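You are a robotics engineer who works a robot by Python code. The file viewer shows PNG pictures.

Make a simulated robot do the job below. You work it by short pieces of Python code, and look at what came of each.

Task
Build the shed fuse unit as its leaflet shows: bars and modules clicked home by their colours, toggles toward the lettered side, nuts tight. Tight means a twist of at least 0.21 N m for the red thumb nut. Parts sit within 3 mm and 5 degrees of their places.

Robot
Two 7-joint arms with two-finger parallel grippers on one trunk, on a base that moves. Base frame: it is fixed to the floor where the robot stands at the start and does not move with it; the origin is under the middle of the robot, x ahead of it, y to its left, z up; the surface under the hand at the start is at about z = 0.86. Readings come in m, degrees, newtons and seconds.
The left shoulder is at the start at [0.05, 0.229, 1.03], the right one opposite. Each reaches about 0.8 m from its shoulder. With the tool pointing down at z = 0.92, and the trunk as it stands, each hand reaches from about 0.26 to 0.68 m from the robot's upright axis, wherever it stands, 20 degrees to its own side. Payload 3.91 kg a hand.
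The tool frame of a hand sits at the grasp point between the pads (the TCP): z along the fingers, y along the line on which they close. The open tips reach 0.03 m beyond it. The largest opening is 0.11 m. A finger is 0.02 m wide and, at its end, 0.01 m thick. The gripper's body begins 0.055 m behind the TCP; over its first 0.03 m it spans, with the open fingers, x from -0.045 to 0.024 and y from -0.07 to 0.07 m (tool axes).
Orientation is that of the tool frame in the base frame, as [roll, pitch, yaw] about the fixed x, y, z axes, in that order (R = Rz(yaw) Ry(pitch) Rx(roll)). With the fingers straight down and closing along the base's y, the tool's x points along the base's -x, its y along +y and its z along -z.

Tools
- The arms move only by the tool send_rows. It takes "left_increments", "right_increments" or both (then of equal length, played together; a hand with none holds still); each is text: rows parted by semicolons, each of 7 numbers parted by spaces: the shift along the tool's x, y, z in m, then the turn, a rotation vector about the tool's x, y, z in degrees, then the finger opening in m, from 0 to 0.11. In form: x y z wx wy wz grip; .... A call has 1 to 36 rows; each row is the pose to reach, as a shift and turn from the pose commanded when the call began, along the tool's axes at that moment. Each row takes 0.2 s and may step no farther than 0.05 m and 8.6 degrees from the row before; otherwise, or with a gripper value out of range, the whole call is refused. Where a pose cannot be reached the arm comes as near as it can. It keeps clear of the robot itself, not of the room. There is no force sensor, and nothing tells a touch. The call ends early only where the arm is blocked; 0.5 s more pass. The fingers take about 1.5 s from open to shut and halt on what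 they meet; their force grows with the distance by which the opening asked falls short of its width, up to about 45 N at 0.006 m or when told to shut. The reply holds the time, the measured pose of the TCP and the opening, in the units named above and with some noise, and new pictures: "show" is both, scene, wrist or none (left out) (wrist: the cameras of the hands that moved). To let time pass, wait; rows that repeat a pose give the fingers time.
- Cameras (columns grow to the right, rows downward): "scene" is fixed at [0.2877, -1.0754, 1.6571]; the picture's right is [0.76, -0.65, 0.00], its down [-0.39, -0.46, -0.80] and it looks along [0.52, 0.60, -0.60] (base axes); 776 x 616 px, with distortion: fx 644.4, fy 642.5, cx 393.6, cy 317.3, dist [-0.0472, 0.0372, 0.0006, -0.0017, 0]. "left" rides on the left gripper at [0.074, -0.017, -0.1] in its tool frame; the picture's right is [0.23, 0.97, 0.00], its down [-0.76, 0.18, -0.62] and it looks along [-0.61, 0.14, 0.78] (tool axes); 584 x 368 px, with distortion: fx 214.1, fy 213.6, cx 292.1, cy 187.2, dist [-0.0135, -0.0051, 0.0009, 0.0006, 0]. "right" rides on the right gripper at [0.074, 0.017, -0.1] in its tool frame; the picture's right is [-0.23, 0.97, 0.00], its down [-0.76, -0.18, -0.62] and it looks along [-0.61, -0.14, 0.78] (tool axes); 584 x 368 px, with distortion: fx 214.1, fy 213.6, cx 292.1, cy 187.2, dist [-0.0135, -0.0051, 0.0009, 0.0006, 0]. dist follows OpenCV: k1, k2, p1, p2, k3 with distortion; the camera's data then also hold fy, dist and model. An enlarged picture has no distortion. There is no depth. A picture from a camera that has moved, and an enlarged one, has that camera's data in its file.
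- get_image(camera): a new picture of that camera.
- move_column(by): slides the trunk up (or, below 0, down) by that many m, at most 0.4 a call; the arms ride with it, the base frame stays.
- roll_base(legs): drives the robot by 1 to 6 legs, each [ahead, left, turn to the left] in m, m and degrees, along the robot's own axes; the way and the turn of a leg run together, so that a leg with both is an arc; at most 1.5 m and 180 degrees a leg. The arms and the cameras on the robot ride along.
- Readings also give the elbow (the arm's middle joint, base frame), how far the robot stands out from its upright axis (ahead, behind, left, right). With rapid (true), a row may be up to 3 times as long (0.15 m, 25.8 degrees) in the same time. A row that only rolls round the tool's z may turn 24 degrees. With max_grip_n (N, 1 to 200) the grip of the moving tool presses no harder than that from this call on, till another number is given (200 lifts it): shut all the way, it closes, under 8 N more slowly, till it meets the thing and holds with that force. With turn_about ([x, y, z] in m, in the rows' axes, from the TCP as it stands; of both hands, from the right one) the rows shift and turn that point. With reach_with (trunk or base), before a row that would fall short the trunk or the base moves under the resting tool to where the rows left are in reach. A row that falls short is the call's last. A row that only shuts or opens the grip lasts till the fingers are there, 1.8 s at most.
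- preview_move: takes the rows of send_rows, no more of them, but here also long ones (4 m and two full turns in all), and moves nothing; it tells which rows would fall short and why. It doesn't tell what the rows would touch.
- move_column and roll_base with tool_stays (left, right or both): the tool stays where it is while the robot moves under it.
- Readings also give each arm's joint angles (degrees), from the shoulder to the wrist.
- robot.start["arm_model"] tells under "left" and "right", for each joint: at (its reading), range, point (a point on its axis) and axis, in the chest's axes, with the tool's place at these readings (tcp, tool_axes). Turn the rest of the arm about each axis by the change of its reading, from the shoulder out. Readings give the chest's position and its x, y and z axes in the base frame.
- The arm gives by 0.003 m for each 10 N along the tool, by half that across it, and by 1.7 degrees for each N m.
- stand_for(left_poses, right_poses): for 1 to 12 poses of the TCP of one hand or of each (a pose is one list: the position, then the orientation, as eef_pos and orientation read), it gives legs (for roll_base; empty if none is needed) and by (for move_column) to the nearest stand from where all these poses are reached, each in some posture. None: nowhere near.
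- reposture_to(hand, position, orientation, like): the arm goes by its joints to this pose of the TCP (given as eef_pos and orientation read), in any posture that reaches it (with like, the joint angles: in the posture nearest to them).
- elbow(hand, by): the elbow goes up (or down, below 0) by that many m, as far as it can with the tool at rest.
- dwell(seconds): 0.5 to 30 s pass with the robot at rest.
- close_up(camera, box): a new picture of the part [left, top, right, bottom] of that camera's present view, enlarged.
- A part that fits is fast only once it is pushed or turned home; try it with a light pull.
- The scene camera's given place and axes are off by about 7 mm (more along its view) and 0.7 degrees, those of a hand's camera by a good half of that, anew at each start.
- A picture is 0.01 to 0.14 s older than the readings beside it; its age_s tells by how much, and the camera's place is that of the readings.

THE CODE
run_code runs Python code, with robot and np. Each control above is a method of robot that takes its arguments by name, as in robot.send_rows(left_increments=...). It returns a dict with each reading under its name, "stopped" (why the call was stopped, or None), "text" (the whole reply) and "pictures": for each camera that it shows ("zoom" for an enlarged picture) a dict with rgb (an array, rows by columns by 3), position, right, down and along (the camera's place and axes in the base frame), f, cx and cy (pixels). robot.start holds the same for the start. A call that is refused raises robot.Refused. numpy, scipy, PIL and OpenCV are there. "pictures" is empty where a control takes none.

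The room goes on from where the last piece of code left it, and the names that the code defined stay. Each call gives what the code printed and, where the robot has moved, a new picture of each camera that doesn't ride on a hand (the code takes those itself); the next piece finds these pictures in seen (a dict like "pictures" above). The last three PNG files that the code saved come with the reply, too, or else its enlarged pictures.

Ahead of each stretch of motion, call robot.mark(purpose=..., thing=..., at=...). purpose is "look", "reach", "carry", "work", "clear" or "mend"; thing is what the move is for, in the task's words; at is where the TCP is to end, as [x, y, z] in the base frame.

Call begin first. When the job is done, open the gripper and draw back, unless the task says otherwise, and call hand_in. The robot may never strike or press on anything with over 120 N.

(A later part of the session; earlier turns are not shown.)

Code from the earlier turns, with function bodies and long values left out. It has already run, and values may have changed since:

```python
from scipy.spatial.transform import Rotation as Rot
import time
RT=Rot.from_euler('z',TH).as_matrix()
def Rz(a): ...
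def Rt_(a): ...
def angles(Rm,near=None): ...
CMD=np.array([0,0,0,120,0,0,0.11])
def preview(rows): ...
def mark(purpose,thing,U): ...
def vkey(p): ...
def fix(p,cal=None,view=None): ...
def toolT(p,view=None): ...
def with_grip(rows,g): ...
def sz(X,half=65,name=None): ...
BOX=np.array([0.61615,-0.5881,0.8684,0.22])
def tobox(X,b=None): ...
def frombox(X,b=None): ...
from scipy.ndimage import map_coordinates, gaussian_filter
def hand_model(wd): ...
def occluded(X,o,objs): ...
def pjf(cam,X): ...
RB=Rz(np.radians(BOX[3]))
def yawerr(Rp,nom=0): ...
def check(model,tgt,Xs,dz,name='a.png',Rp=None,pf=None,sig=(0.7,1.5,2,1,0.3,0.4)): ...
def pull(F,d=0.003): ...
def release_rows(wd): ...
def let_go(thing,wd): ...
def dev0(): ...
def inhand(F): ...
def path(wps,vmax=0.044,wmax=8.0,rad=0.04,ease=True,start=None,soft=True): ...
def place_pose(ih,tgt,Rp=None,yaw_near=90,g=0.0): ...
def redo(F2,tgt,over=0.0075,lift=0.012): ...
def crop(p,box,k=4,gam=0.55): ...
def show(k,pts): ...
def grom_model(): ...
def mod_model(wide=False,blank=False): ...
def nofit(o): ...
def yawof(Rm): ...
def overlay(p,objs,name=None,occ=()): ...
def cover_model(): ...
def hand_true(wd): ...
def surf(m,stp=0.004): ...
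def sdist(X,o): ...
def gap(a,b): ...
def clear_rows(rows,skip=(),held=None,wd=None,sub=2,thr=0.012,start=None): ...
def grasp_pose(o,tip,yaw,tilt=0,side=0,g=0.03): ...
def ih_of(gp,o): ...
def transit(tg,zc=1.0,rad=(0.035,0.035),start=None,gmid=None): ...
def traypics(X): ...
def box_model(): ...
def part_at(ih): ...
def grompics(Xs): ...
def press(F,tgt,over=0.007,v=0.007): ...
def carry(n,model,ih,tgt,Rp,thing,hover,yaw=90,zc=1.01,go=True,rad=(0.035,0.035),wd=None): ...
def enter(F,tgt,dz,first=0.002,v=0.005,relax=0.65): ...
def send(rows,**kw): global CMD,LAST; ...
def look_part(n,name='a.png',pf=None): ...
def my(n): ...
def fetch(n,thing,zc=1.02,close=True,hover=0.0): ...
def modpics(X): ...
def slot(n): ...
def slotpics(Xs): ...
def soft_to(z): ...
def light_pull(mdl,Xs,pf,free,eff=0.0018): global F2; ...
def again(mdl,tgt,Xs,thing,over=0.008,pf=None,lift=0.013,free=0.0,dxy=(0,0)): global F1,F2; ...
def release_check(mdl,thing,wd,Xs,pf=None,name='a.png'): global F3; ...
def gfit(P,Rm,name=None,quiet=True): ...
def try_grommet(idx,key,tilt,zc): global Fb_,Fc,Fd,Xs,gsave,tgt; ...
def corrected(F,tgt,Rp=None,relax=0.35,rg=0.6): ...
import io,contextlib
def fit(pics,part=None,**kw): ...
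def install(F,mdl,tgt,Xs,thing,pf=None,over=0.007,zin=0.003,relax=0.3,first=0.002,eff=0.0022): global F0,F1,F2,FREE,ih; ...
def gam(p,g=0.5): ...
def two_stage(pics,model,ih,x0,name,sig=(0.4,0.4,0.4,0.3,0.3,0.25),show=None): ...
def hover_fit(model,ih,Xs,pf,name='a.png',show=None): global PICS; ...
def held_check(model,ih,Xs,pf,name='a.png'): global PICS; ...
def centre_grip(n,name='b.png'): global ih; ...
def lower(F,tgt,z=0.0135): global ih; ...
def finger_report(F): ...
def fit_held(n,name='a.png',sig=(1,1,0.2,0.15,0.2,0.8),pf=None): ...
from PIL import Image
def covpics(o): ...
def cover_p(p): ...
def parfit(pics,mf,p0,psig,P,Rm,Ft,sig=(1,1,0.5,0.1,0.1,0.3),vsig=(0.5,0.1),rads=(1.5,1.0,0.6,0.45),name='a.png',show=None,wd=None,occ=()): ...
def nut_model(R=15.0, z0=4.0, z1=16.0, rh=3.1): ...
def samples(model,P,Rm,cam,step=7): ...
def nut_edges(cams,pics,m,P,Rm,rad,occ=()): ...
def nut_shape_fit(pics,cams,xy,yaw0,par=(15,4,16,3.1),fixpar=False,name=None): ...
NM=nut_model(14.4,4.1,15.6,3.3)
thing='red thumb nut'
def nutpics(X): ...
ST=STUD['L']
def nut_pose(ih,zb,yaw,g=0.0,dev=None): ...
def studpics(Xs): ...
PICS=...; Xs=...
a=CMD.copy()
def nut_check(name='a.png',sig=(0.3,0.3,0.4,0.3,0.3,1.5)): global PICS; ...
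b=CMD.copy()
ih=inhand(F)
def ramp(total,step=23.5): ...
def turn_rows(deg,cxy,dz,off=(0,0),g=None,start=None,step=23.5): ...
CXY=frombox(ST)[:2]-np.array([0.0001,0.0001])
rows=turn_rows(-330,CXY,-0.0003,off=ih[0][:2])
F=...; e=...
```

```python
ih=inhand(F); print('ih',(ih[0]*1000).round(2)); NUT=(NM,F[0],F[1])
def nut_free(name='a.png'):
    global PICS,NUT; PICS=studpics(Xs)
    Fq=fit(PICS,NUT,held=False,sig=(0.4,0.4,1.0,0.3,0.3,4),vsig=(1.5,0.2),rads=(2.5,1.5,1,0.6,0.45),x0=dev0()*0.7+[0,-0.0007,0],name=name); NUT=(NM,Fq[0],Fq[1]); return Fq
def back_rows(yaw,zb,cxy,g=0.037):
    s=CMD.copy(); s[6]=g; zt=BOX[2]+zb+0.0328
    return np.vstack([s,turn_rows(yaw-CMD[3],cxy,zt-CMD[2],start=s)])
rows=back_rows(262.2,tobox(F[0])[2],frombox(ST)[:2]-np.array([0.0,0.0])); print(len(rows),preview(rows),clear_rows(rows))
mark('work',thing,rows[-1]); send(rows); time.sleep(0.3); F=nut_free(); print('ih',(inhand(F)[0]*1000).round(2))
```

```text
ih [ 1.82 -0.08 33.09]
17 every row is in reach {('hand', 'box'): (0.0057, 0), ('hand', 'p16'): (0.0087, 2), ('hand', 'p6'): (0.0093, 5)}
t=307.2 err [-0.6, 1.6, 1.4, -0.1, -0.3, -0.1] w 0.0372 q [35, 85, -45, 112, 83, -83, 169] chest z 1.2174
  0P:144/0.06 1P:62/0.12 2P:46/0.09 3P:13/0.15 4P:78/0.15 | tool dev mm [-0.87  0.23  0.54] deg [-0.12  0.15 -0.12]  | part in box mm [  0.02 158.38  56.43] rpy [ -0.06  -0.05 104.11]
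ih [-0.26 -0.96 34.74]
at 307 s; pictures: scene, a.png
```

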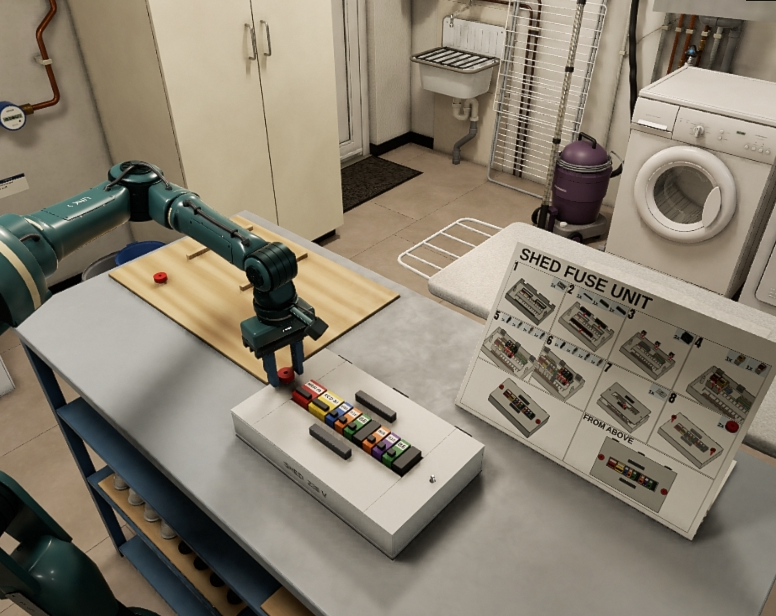

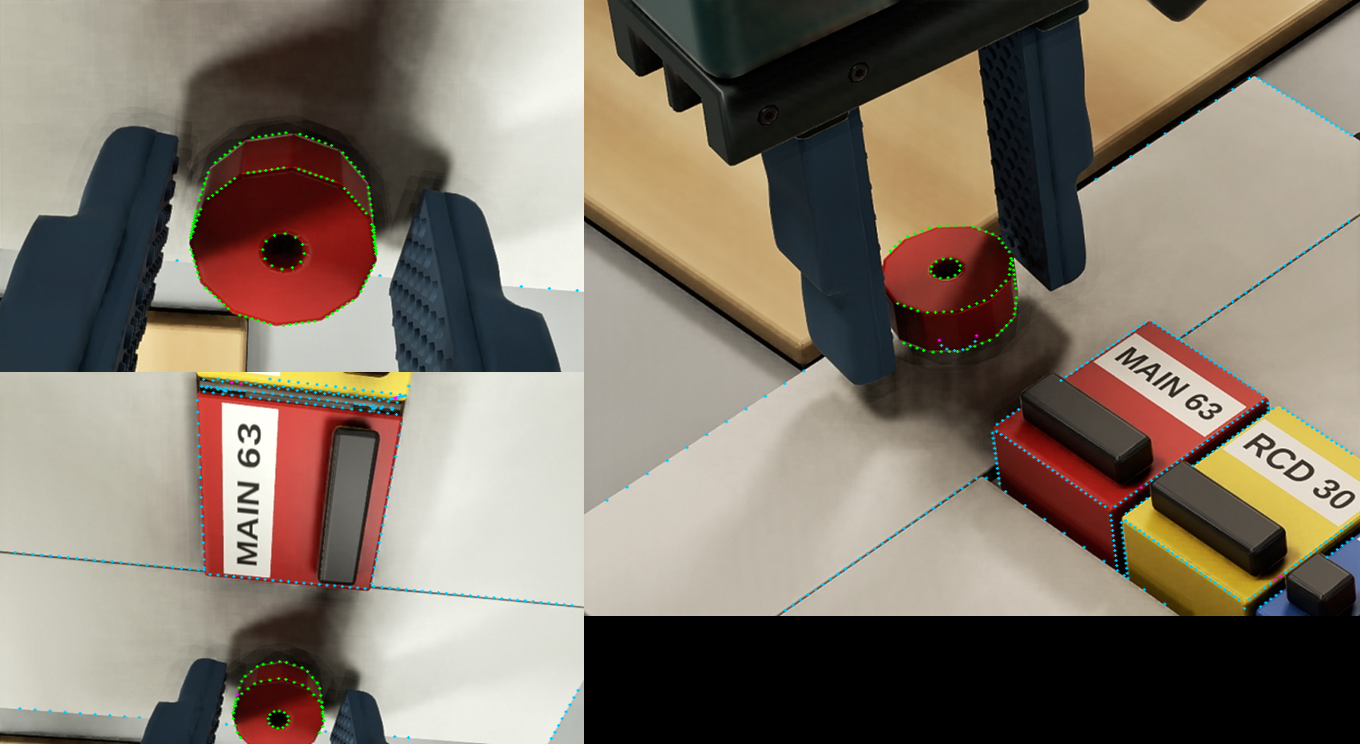

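```python
def nut_yaw(F,pics=None):
    """polygon phase from the wrist close-up, with the position left free"""
    pics=pics or PICS; p=pics[0]; P0,R0_=toolT(p,{})
    cam=fix(p,None,{vkey(p):np.r_[F[2]-P0,Rot.from_matrix(F[3]@R0_.T).as_rotvec()]})
    img=p['rgb'].astype(float); red=(img[...,0]+6)/(img[...,1]+img[...,2]+12); red=gaussian_filter(np.log(red),0.8)
    th=np.radians(np.arange(0,360,1.0)); o=cam['position']-F[0]; out=[]
    hm=[(hand_model(LAST['left_width']+0.0),F[2],F[3])]
    for t in th:
        d=np.array([np.cos(t),np.sin(t),0]); near=d@o>0.0144
        z=0.0041 if near else 0.0156
        if abs(d@o/np.linalg.norm(o[:2])-0.15)<0.3: continue
        rr=np.linspace(0.0125,0.016,71); X=F[0]+np.outer(rr,d)+[0,0,z]
        if occluded(X[[0,35,-1]],cam['position'],hm).any(): continue
        uv=pjf(cam,X); v=map_coordinates(red,[uv[:,1],uv[:,0]],order=1); g=-np.gradient(v); i=np.argmax(g[2:-2])+2
        w=g[max(0,i-5):i+6].clip(0)**2; out.append((t,(rr[max(0,i-5):i+6]*w).sum()/w.sum()*1000,near))
    t,r,nr=np.array(out).T
    A=np.c_[nr,1-nr,nr*np.cos(t),nr*np.sin(t),(1-nr)*np.cos(t),(1-nr)*np.sin(t),np.cos(12*t),np.sin(12*t)]; w=np.ones(len(t))
    for _ in range(6): c=np.linalg.lstsq(A*w[:,None],r*w,rcond=None)[0]; w=1/np.sqrt(1+((A@c-r)/0.1)**2)
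    return (np.degrees(np.arctan2(c[-1],c[-2]))/12-15)%30,np.hypot(c[-1],c[-2]),len(t)
print(nut_yaw(F),yawof(F[1])%30)
Image.fromarray(gam(PICS[0]['rgb']) if False else (255*(PICS[0]['rgb']/255.)**0.6).astype(np.uint8)).resize((1168,744),Image.BICUBIC).save('a.png')
```

```text
(np.float64(13.821209531149158), np.float64(0.18292487561290907), 290) 14.327306341405446
at 307 s; pictures: a.png
```

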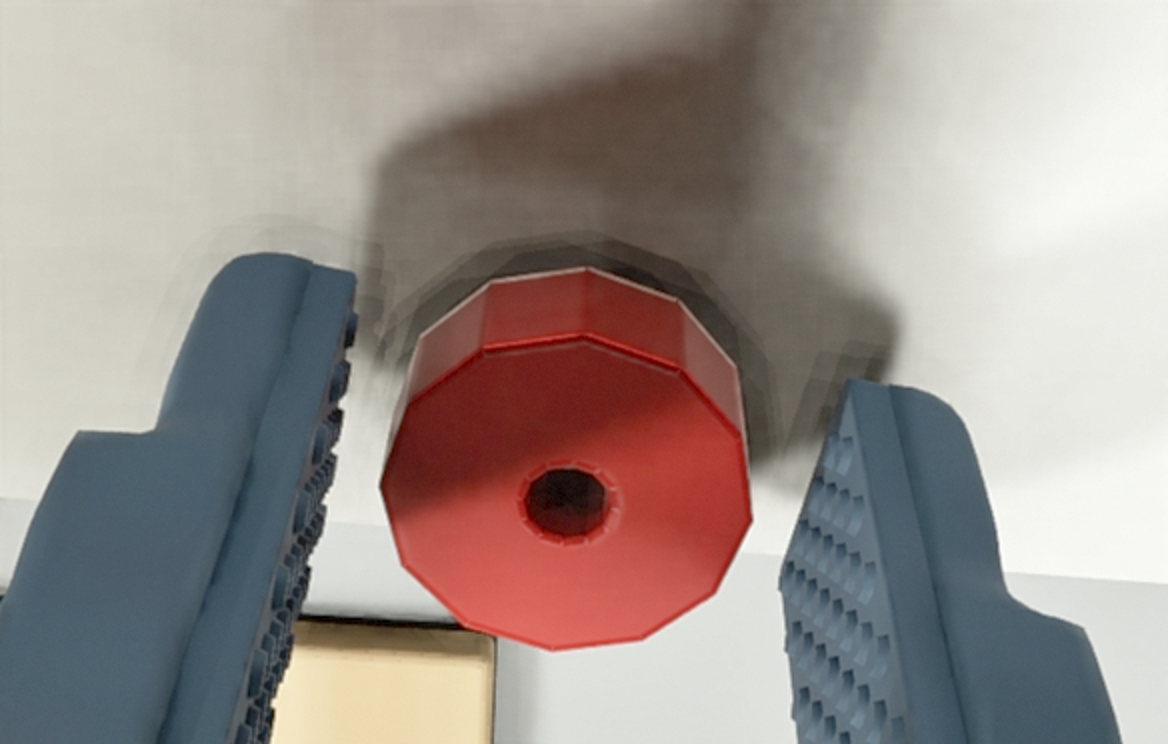

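```python
CXY=frombox(ST)[:2]+np.array([0.0006,-0.0001])
a=CMD.copy(); a[:2]=CXY; a[3]=254.1; a[2]=BOX[2]+tobox(F[0])[2]+0.0326
r0=path([a],vmax=0.004); r0=with_grip(r0,0.0); print(len(r0))
r1=turn_rows(-325,CXY,-0.001,off=(0,-0.0001),start=r0[-1]); r1[:,2]-=0.0016*np.minimum(1,(np.arange(len(r1))+1)/2)
rows=np.vstack([r0,r1]); print(len(rows),preview(rows))
mark('work',thing,rows[-1]); send(rows); time.sleep(0.3)
ih=(np.array([0,-0.0002,0.0328]),ih[1]); F=nut_check(sig=(0.8,0.4,0.8,0.3,0.3,3)); ih=inhand(F); print('ih',(ih[0]*1000).round(2),nut_yaw(F),CMD[3]%30)
```

```text
4
20 every row is in reach
t=312.6 err [-0.1, 2.8, 2.7, -0.2, -0.4, 0.2] w 0.0267 q [38, 85, -49, 112, 82, -82, -164] chest z 1.2177
  0P:97/0.03 1P:40/0.10 2P:28/0.11 3P:6/0.11 4P:41/0.15 | tool dev mm [-1.21  1.04  1.8 ] deg [ 0.18 -0.15 -0.19]  | part in box mm [ -0.1  157.88  55.57] rpy [  0.05  -0.04 114.83]
ih [ 1.33 -0.1  32.66] (np.float64(26.46789412856336), np.float64(0.19190498184796673), 217) 19.099999999999994
at 313 s; pictures: scene, a.png
```

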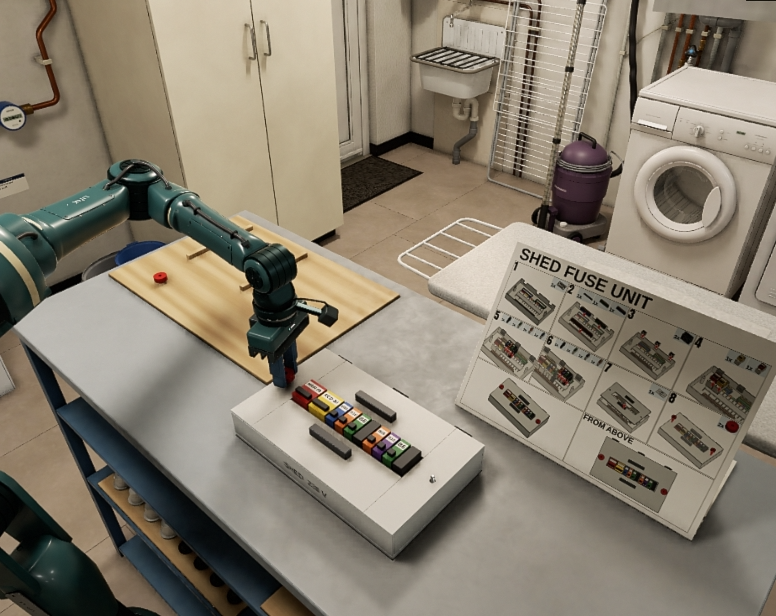

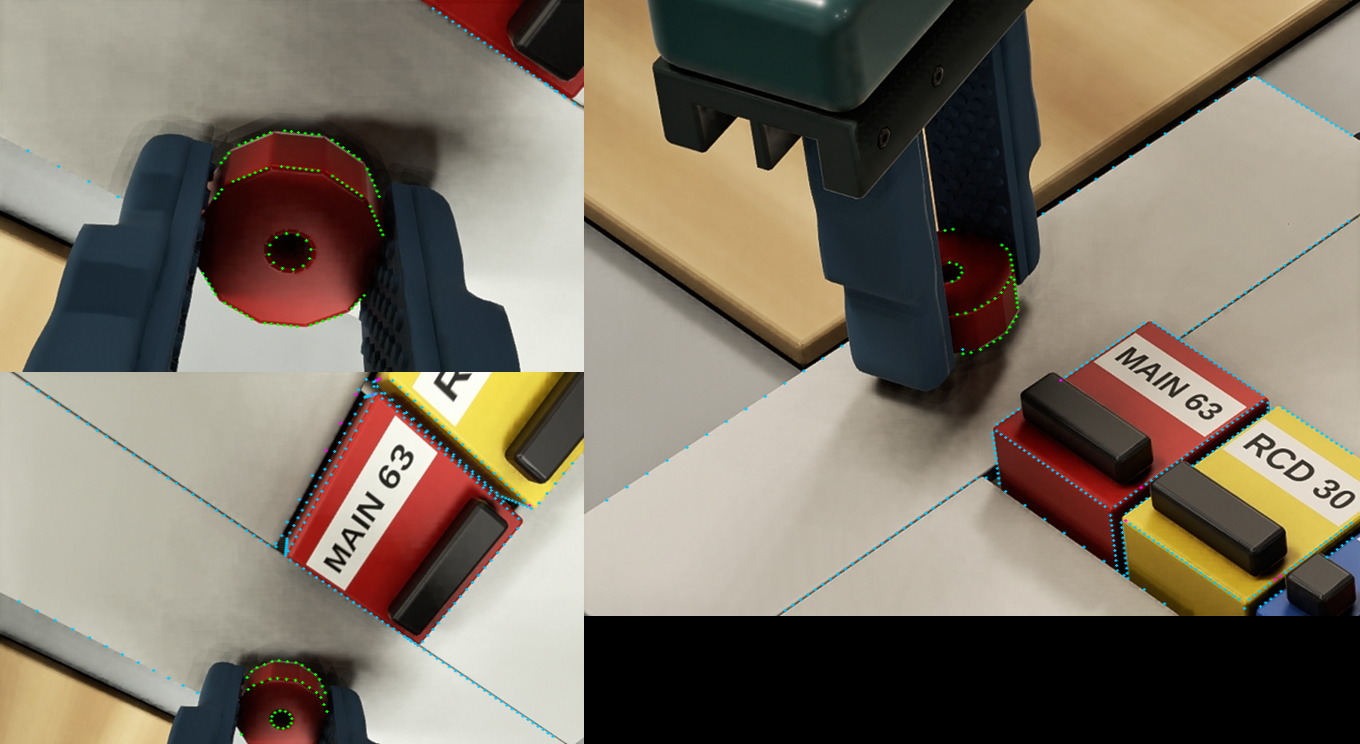

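```python
LOG=[]
def cycle(F,ytop,ybot,pre=0.0005,ph=None,name='a.png',**kw):
    global ih
    zb=tobox(F[0])[2]; ph=0.5*(nut_yaw(F)[0]+(nut_yaw(F)[0]+((yawof(F[1])-nut_yaw(F)[0]+15)%30-15))) if ph is None else ph
    y0=ph+30*np.floor((ytop+4-ph)/30); y0=min(y0,ytop)
    r0=with_grip(back_rows(y0,zb-0.0002,CXY),0.0); deg=ybot-y0
    r1=turn_rows(deg,CXY,deg/360*0.001-pre,off=(0,-0.0001),start=r0[-1]); rows=np.vstack([r0,r1])
    pv=preview(rows); print('phase %.1f from %.1f by %.1f'%(ph,y0,deg),len(rows),pv); assert 'every row' in pv
    mark('work',thing,rows[-1]); send(rows,**kw); time.sleep(0.2)
    R0=Rz(np.radians(ph+deg)); Rm=RT.T@Rt_(CMD[3:6]); ih=(np.array([0.0005,-0.0002,0.0326]),Rm.T@R0)
    F=nut_check(name,sig=(0.8,0.4,0.8,0.3,0.3,4)); ih=inhand(F); yw=nut_yaw(F)[0]
    lag=angles(RT@F[3],CMD[3])[0]-CMD[3]
    print('  z %.2f'%(tobox(F[0])[2]*1000),'ih',(ih[0]*1000).round(2),'nut phase %.1f / %.1f expected %.1f'%(yw,yawof(F[1])%30,(ph+deg)%30),'lag %.2f'%lag,'j7',LAST['left_joint angles'][6])
    LOG.append((deg,tobox(F[0])[2],lag)); return F
F=cycle(F,261,-70)
if 0.0542<tobox(F[0])[2]<0.0552: F=cycle(F,261,-70)
```

```text
phase 25.8 from 235.8 by -305.8 32 every row is in reach
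t=320.6 err [-0.6, 1.5, 2.3, -0.3, 0.1, 0.2] w 0.027 q [35, 85, -46, 112, 82, -82, -164] chest z 1.2178
  0P:99/0.05 1P:39/0.07 2P:30/0.10 3P:4/0.06 4P:39/0.06 | tool dev mm [-0.65 -0.64  1.75] deg [-0.01 -0.13 -0.19]  | part in box mm [  0.04 157.66  55.05] rpy [-0.14  0.05 78.38]
  z 55.05 ih [-0.28 -0.21 33.51] nut phase 18.6 / 18.6 expected 20.0 lag -0.19 j7 -163.7
phase 18.6 from 258.6 by -328.6 34 every row is in reach
t=329.3 err [-0.6, 2.9, -0.8, -0.3, -0.1, 0.1] w 0.0263 q [31, 85, -42, 112, 82, -82, -164] chest z 1.2207
  0P:95/0.04 1P:39/0.09 2P:28/0.13 3P:5/0.08 4P:38/0.10 | tool dev mm [-1.03  0.5   1.35] deg [ 0.03 -0.08 -0.26]  | part in box mm [ -0.03 157.73  54.11] rpy [-0.   -0.02 55.59]
  z 54.11 ih [ 0.86 -0.17 33.48] nut phase 26.7 / 25.8 expected 20.0 lag -0.26 j7 -163.8
at 329 s; pictures: scene, a.png
```

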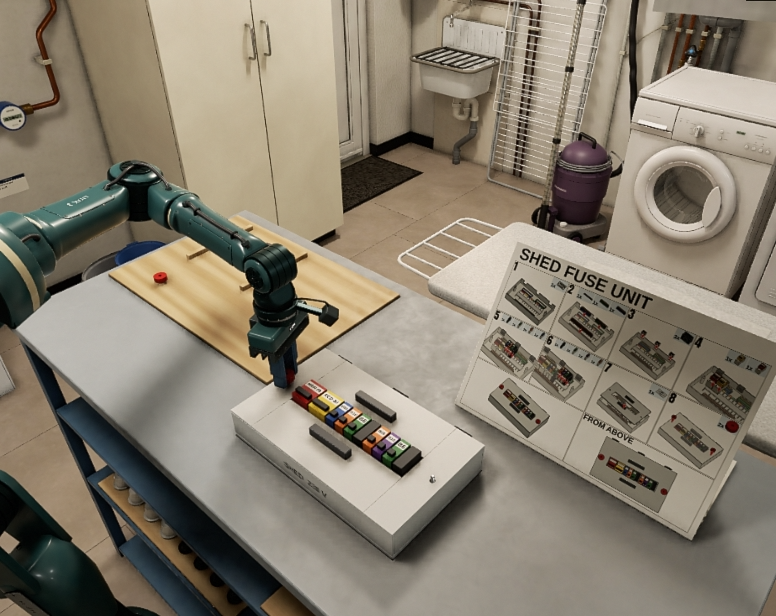

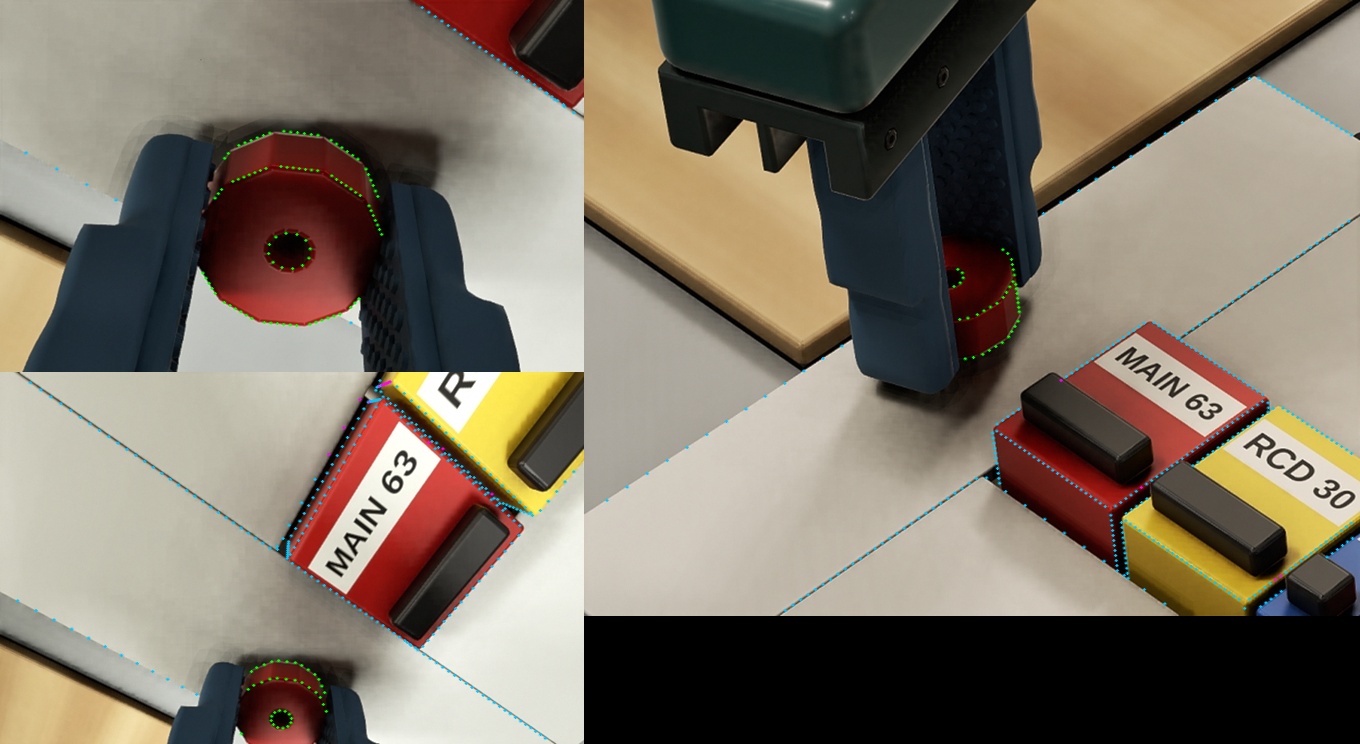

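```python
ph=0.5*(nut_yaw(F)[0]+yawof(F[1])%30)
F=cycle(F,262,-70,ph=min(ph,25.9),pre=0.0008)
if 0.0529<tobox(F[0])[2]<0.0537:
    ph=0.5*(nut_yaw(F)[0]+yawof(F[1])%30); print(ph)
    F=cycle(F,262,-70,pre=0.0008)
```

```text
phase 25.9 from 262.0 by -332.0 34 every row is in reach
t=337.7 err [0.9, 1.1, 1.3, -0.0, 0.2, 0.3] w 0.0278 q [31, 85, -42, 112, 81, -82, -163] chest z 1.2176
  0P:113/0.04 1P:46/0.06 2P:32/0.09 3P:10/0.11 4P:37/0.07 | tool dev mm [-0.52 -1.23  0.88] deg [-0.14 -0.41 -0.01]  | part in box mm [  0.15 157.57  53.37] rpy [-0.44 -0.09 55.88]
  z 53.37 ih [-0.88 -0.25 32.5 ] nut phase 26.6 / 26.1 expected 23.9 lag -0.01 j7 -163.3
26.369592837099106
phase 26.4 from 236.4 by -306.4 32 every row is in reach
t=345.9 err [-0.1, 1.4, 0.1, 0.0, -0.3, 0.2] w 0.0278 q [32, 84, -43, 112, 81, -82, -163] chest z 1.2214
  0P:103/0.06 1P:41/0.08 2P:32/0.11 3P:5/0.08 4P:40/0.07 | tool dev mm [-0.48 -0.97  0.93] deg [ 0.03 -0.13  0.01]  | part in box mm [  0.04 157.69  52.74] rpy [-0.12  0.   75.46]
  z 52.74 ih [-0.66 -0.18 32.52] nut phase 15.3 / 15.7 expected 20.0 lag 0.01 j7 -163.4
at 346 s; pictures: scene, a.png
```

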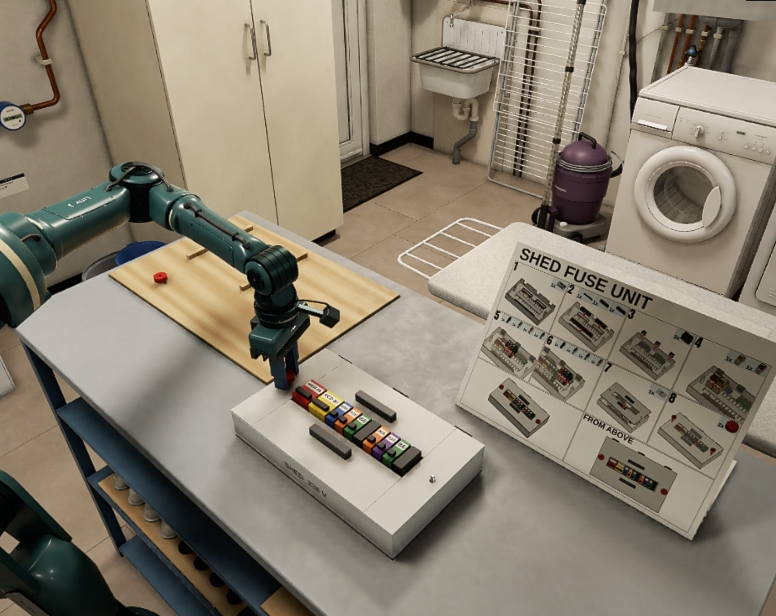

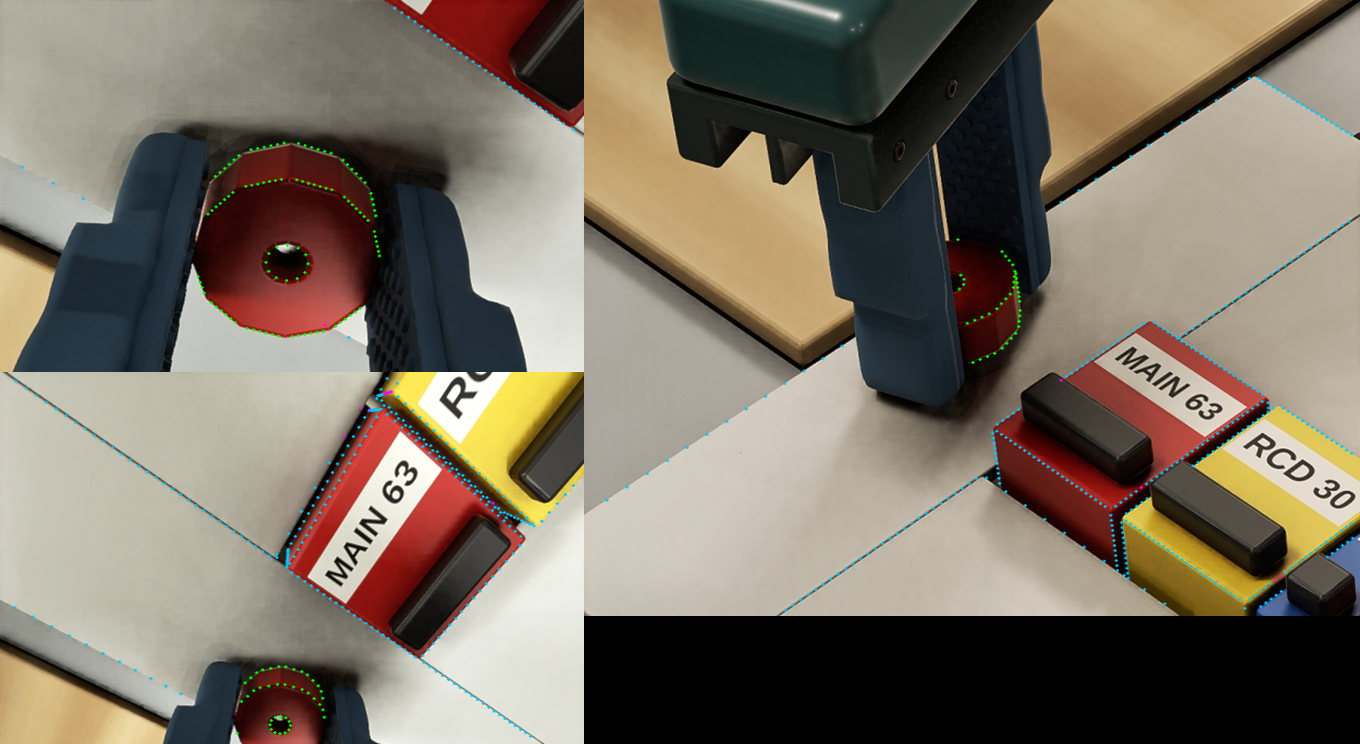

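```python
F=cycle(F,262,-70,pre=0.0005)
```

```text
phase 15.5 from 255.5 by -325.5 34 every row is in reach
t=355.2 err [0.6, 1.3, -0.1, 0.1, 0.0, -0.1] w 0.0278 q [32, 85, -43, 112, 82, -82, -163] chest z 1.2164
  0P:104/0.05 1P:41/0.10 2P:31/0.13 3P:7/0.06 4P:41/0.08 | tool dev mm [-0.65 -0.51  0.57] deg [-0.11 -0.13  0.03]  | part in box mm [  0.01 157.65  52.78] rpy [-0.16  0.02 43.33]
  z 52.78 ih [-0.21 -0.17 31.73] nut phase 12.9 / 13.6 expected 20.0 lag 0.03 j7 -163.4
at 355 s; pictures: scene, a.png
```

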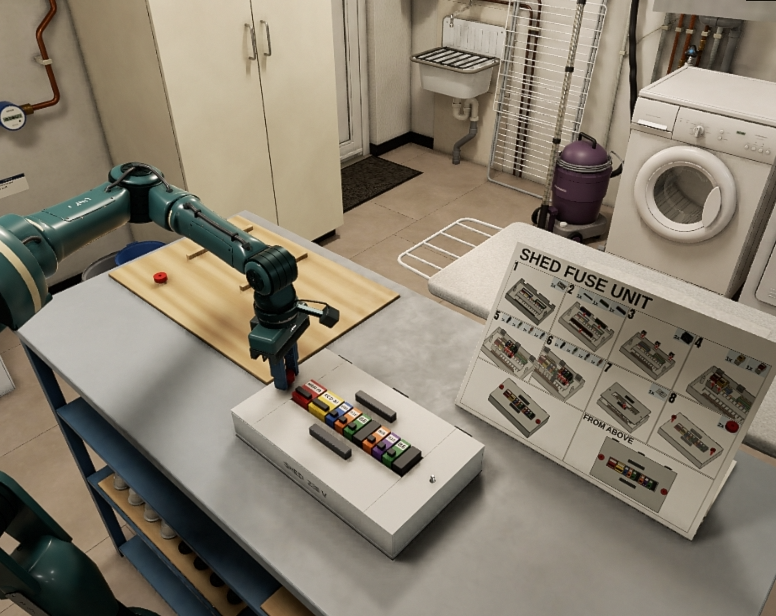

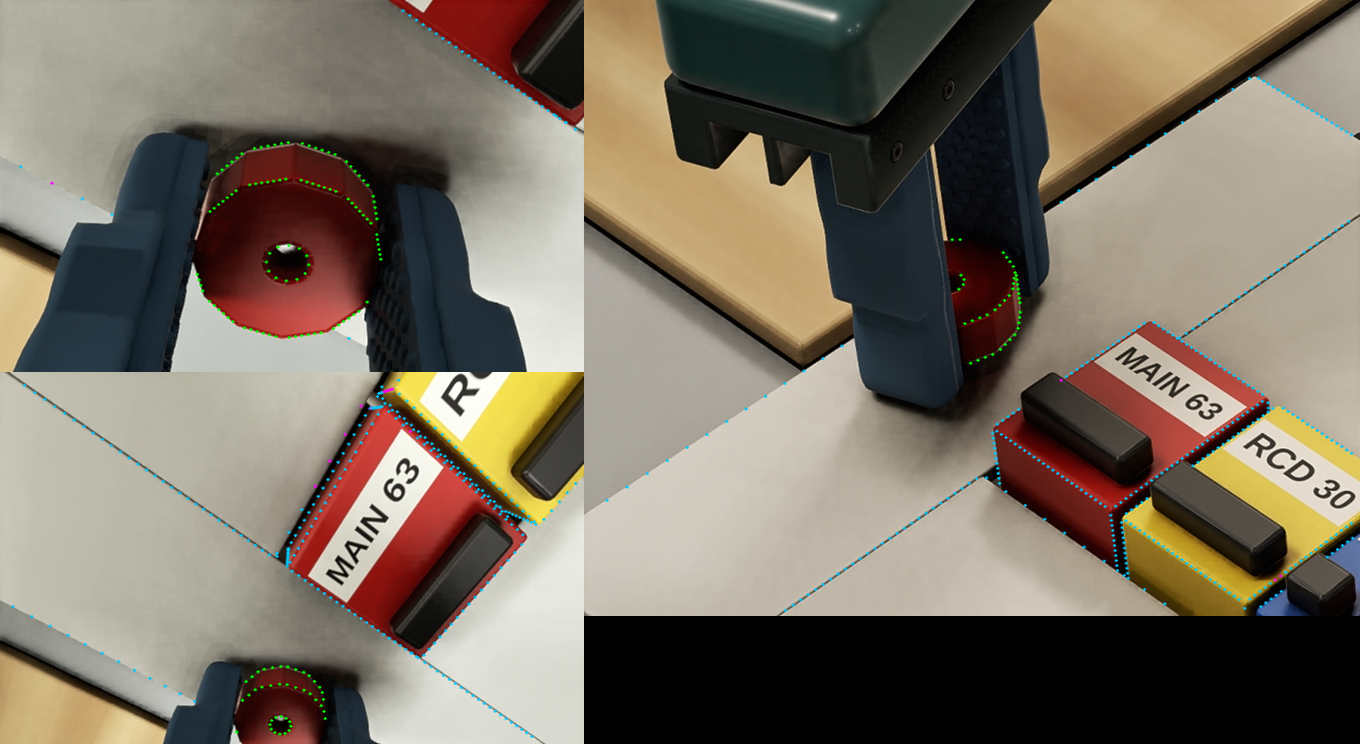

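```python
def yaw_now(F0,reps=2):
    """hand yaw (minus command) and nut pose with the nut free of the hand"""
    global PICS; out=[]
    for k in range(reps):
        PICS=studpics(Xs)
        with contextlib.redirect_stdout(io.StringIO()):
            Fq=fit(PICS,(NM,F0[0],F0[1]),held=False,sig=(0.4,0.4,0.6,0.2,0.2,4),vsig=(1.5,0.5),rads=(2.5,1.5,1,0.6,0.45),x0=dev0()*0.5+0.5*(F0[2]-CMD[:3]),name='a.png' if k==0 else None)
        out.append(angles(RT@Fq[3],CMD[3])[0]-CMD[3])
    print('lag',np.round(out,3),'dev',((Fq[2]-CMD[:3])*1000).round(2),'nut',(tobox(Fq[0])*1000).round(2),'phase %.1f %.1f'%(yawof(Fq[1])%30,nut_yaw(Fq)[0]),'j7',LAST['left_joint angles'][6],'w',LAST['left_width'])
    return float(np.mean(out)),Fq
l1,Fa=yaw_now(F)
send([release_rows(0.037)]); time.sleep(0.3)
l2,Fb=yaw_now(Fa); print('twist',(l1-l2)/1.7)
NZ=sz(frombox(ST),22,'b.png')
```

```text
lag [0.032 0.031] dev [-0.66 -0.49  0.56] nut [ -0.   157.68  52.76] phase 13.2 12.9 j7 -163.4 w 0.0278
t=356.4 err [-1.1, 2.1, 0.2, -0.0, 0.1, 0.1] w 0.0371 q [32, 84, -43, 112, 82, -82, -163] chest z 1.2164
lag [0.092 0.09 ] dev [-1.21 -1.46  1.1 ] nut [ -0.05 157.85  52.55] phase 12.9 13.3 j7 -163.3 w 0.0371
twist -0.03508185621153861
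at 356 s; pictures: scene, a.png, b.png
```

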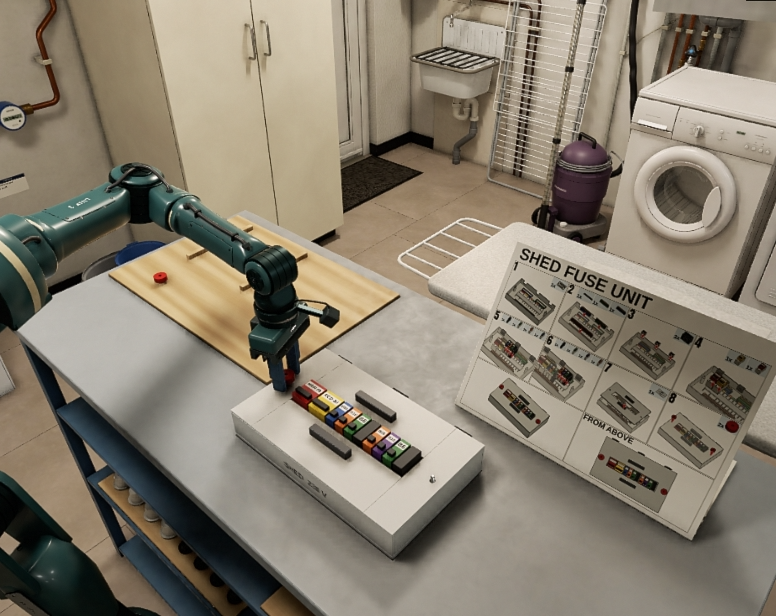

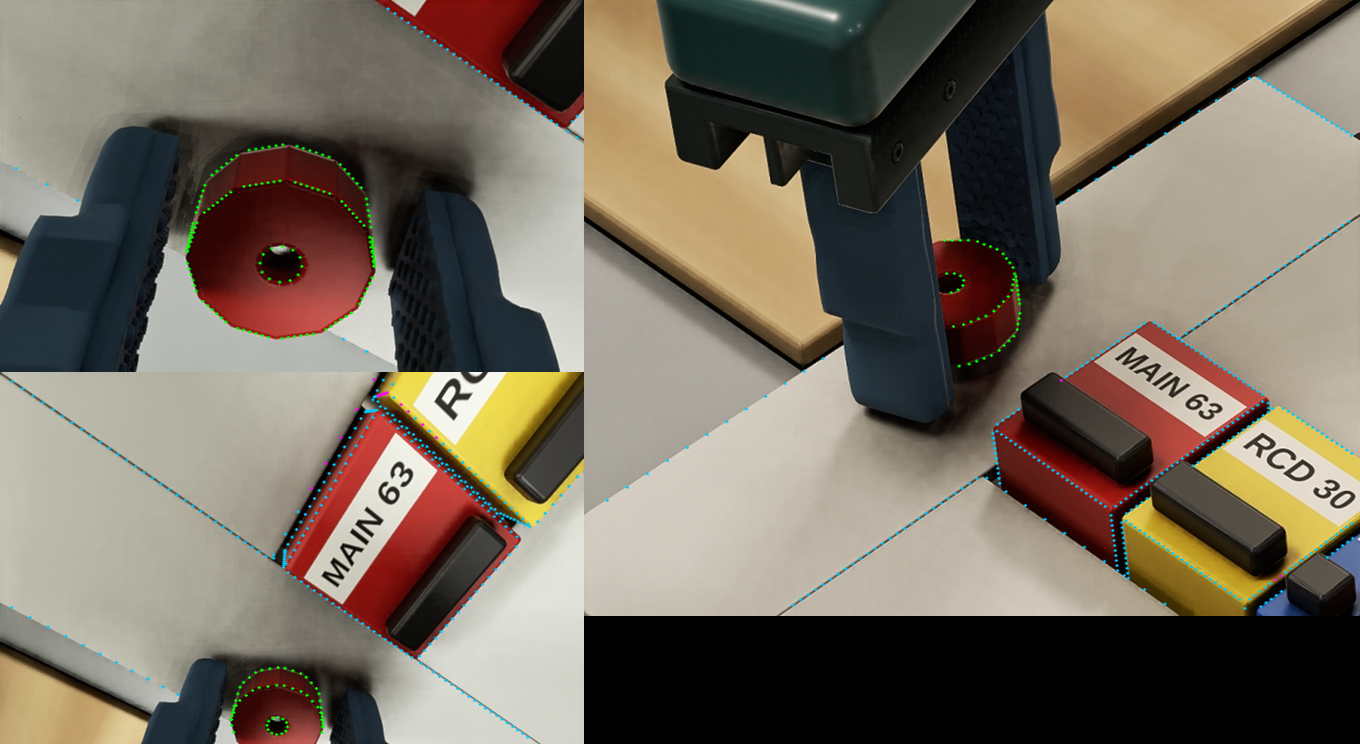

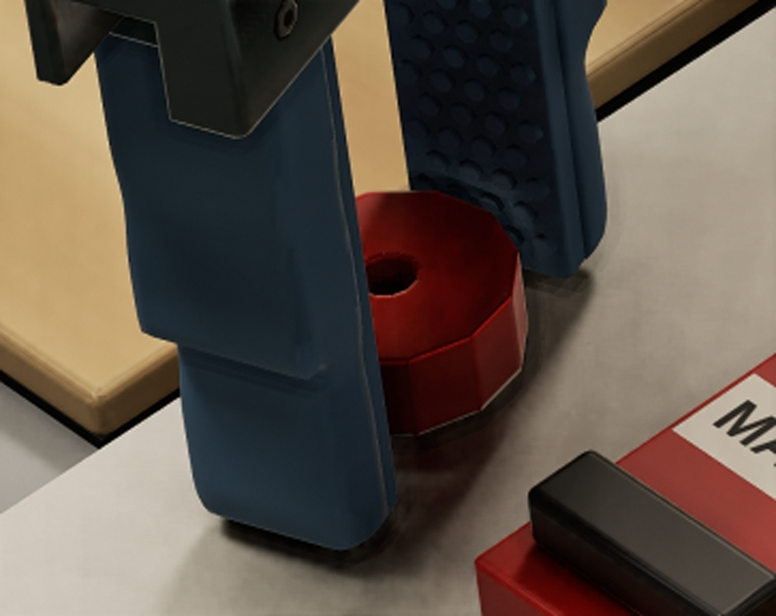

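```python
rows=back_rows(253.1,0.0526,CXY+[0.0002,0.0004])[1:]; print(len(rows),preview(rows))
mark('work',thing,rows[-1]); send(rows); time.sleep(0.3)
l0,F=yaw_now((Fb[0],Fb[1],CMD[:3]+[-0.0007,-0.0003,0.0007])); print('ih',(inhand(F)[0]*1000).round(2))
NZ2=sz(frombox(ST),22,'b.png')
```

```text
16 every row is in reach
t=360.0 err [0.7, 1.5, 0.1, 0.1, -0.1, -0.1] w 0.0371 q [28, 84, -39, 112, 81, -82, 160] chest z 1.2188
lag [-0.025 -0.026] dev [-0.14  0.24 -0.2 ] nut [  0.09 158.28  52.31] phase 13.0 13.2 j7 159.5 w 0.0371
ih [ 0.29  0.42 32.89]
at 360 s; pictures: scene, a.png, b.png
```

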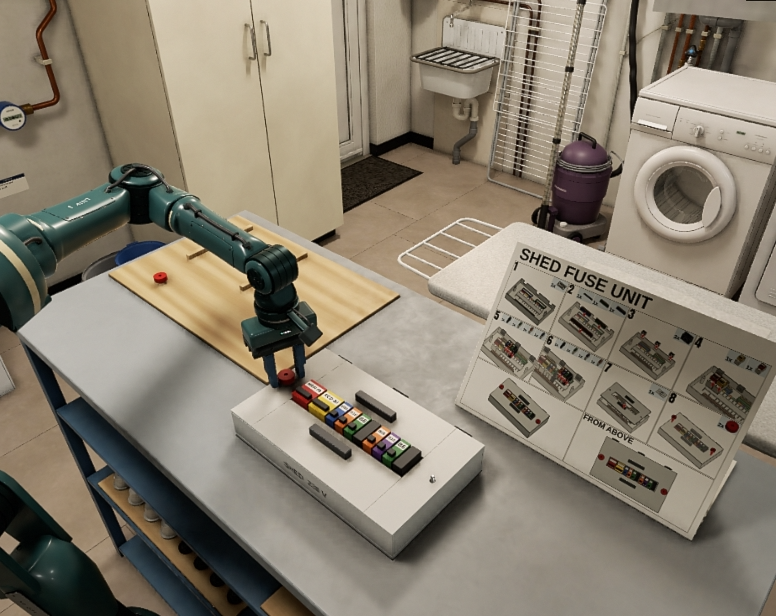

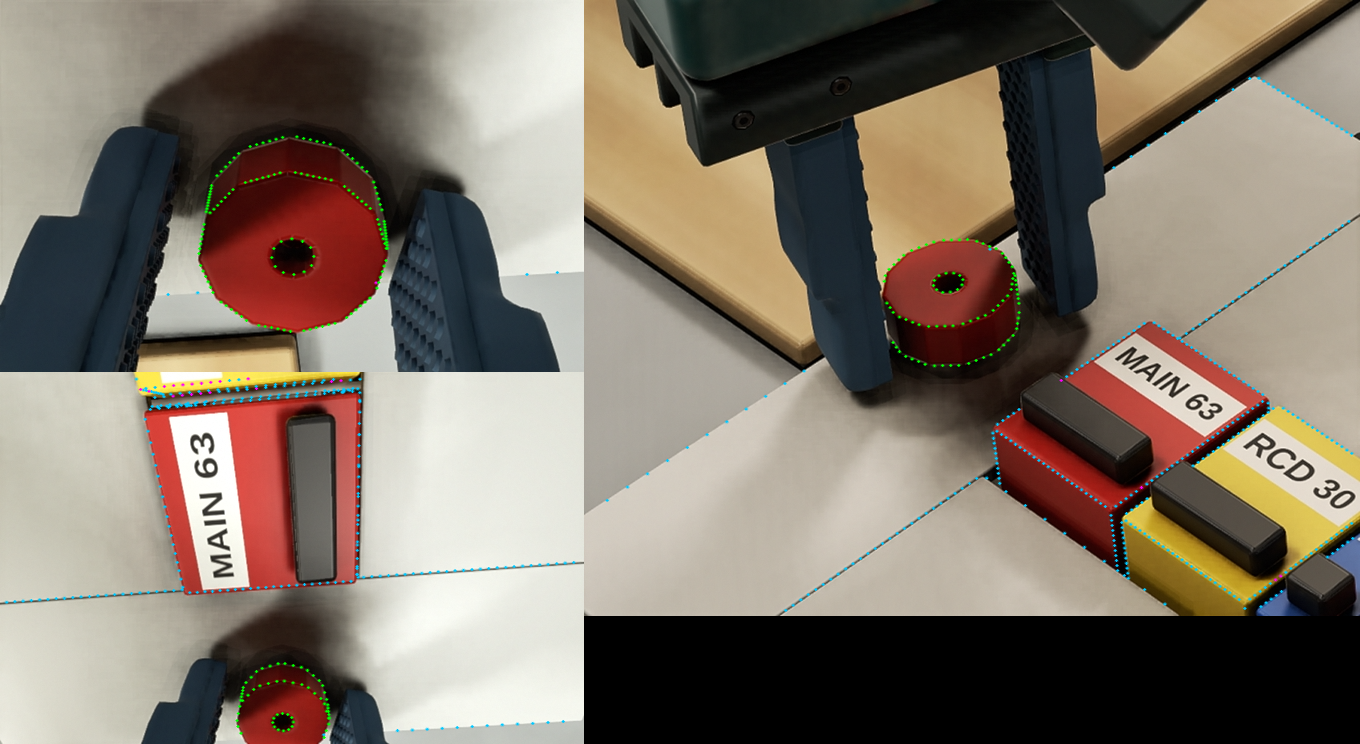

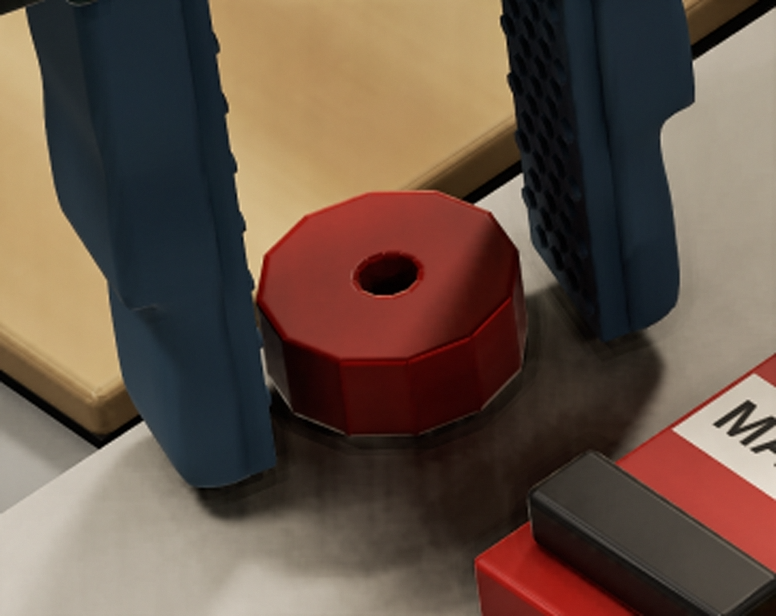

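```python
a=CMD.copy(); a[6]=0.0; rows=[a]
for d in (1.3,2.8,4.0): b=a.copy(); b[3]-=d; rows.append(b)
mark('work',thing,a); send(rows,max_grip_n=30)
l1,F=yaw_now(F); print('cmd phase',CMD[3]%30,'twist',(l1-l0)/1.7, 'ih',(inhand(F)[0]*1000).round(2))
```

```text
t=361.9 err [-0.8, 1.8, -1.0, 0.5, 0.1, 0.0] w 0.0271 q [28, 84, -39, 112, 81, -82, 156] chest z 1.2188
lag [0.705 0.705] dev [-0.85  0.26 -0.26] nut [  0.14 158.43  52.1 ] phase 12.1 11.9 j7 156.1 w 0.0271
cmd phase 9.100000000000023 twist 0.43003531170646336 ih [-0.17 -0.22 33.03]
at 362 s; pictures: scene, a.png
```

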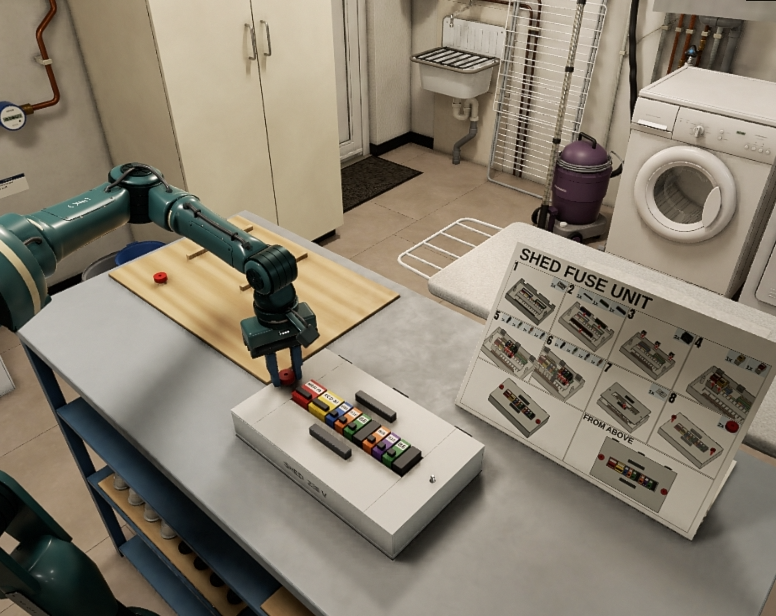

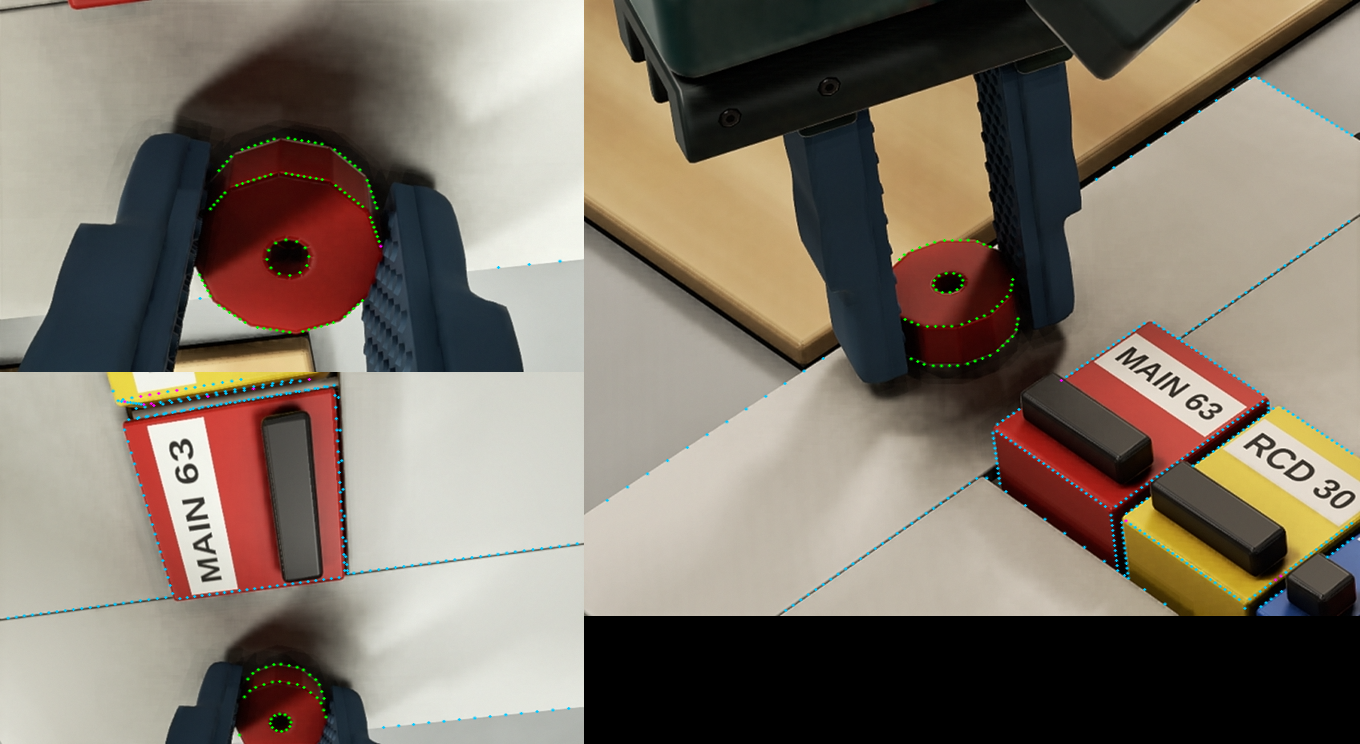

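```python
a=CMD.copy(); rows=[]
for d in (1.3,2.8,4.0): b=a.copy(); b[3]-=d; rows.append(b)
send(rows)
l2,F=yaw_now(F); print('cmd phase',CMD[3]%30,'twist',(l2-l0)/1.7, 'ih',(inhand(F)[0]*1000).round(2))
```

```text
t=362.7 err [0.6, 1.5, 0.5, 0.7, 0.2, 0.2] w 0.0276 q [28, 85, -39, 112, 81, -82, 152] chest z 1.2188
lag [0.836 0.837] dev [-0.67  0.35 -0.15] nut [  0.25 158.37  52.14] phase 11.5 11.6 j7 152.4 w 0.0276
cmd phase 5.100000000000023 twist 0.5072569005392993 ih [ 0.3  -0.25 33.11]
at 363 s; pictures: scene, a.png
```

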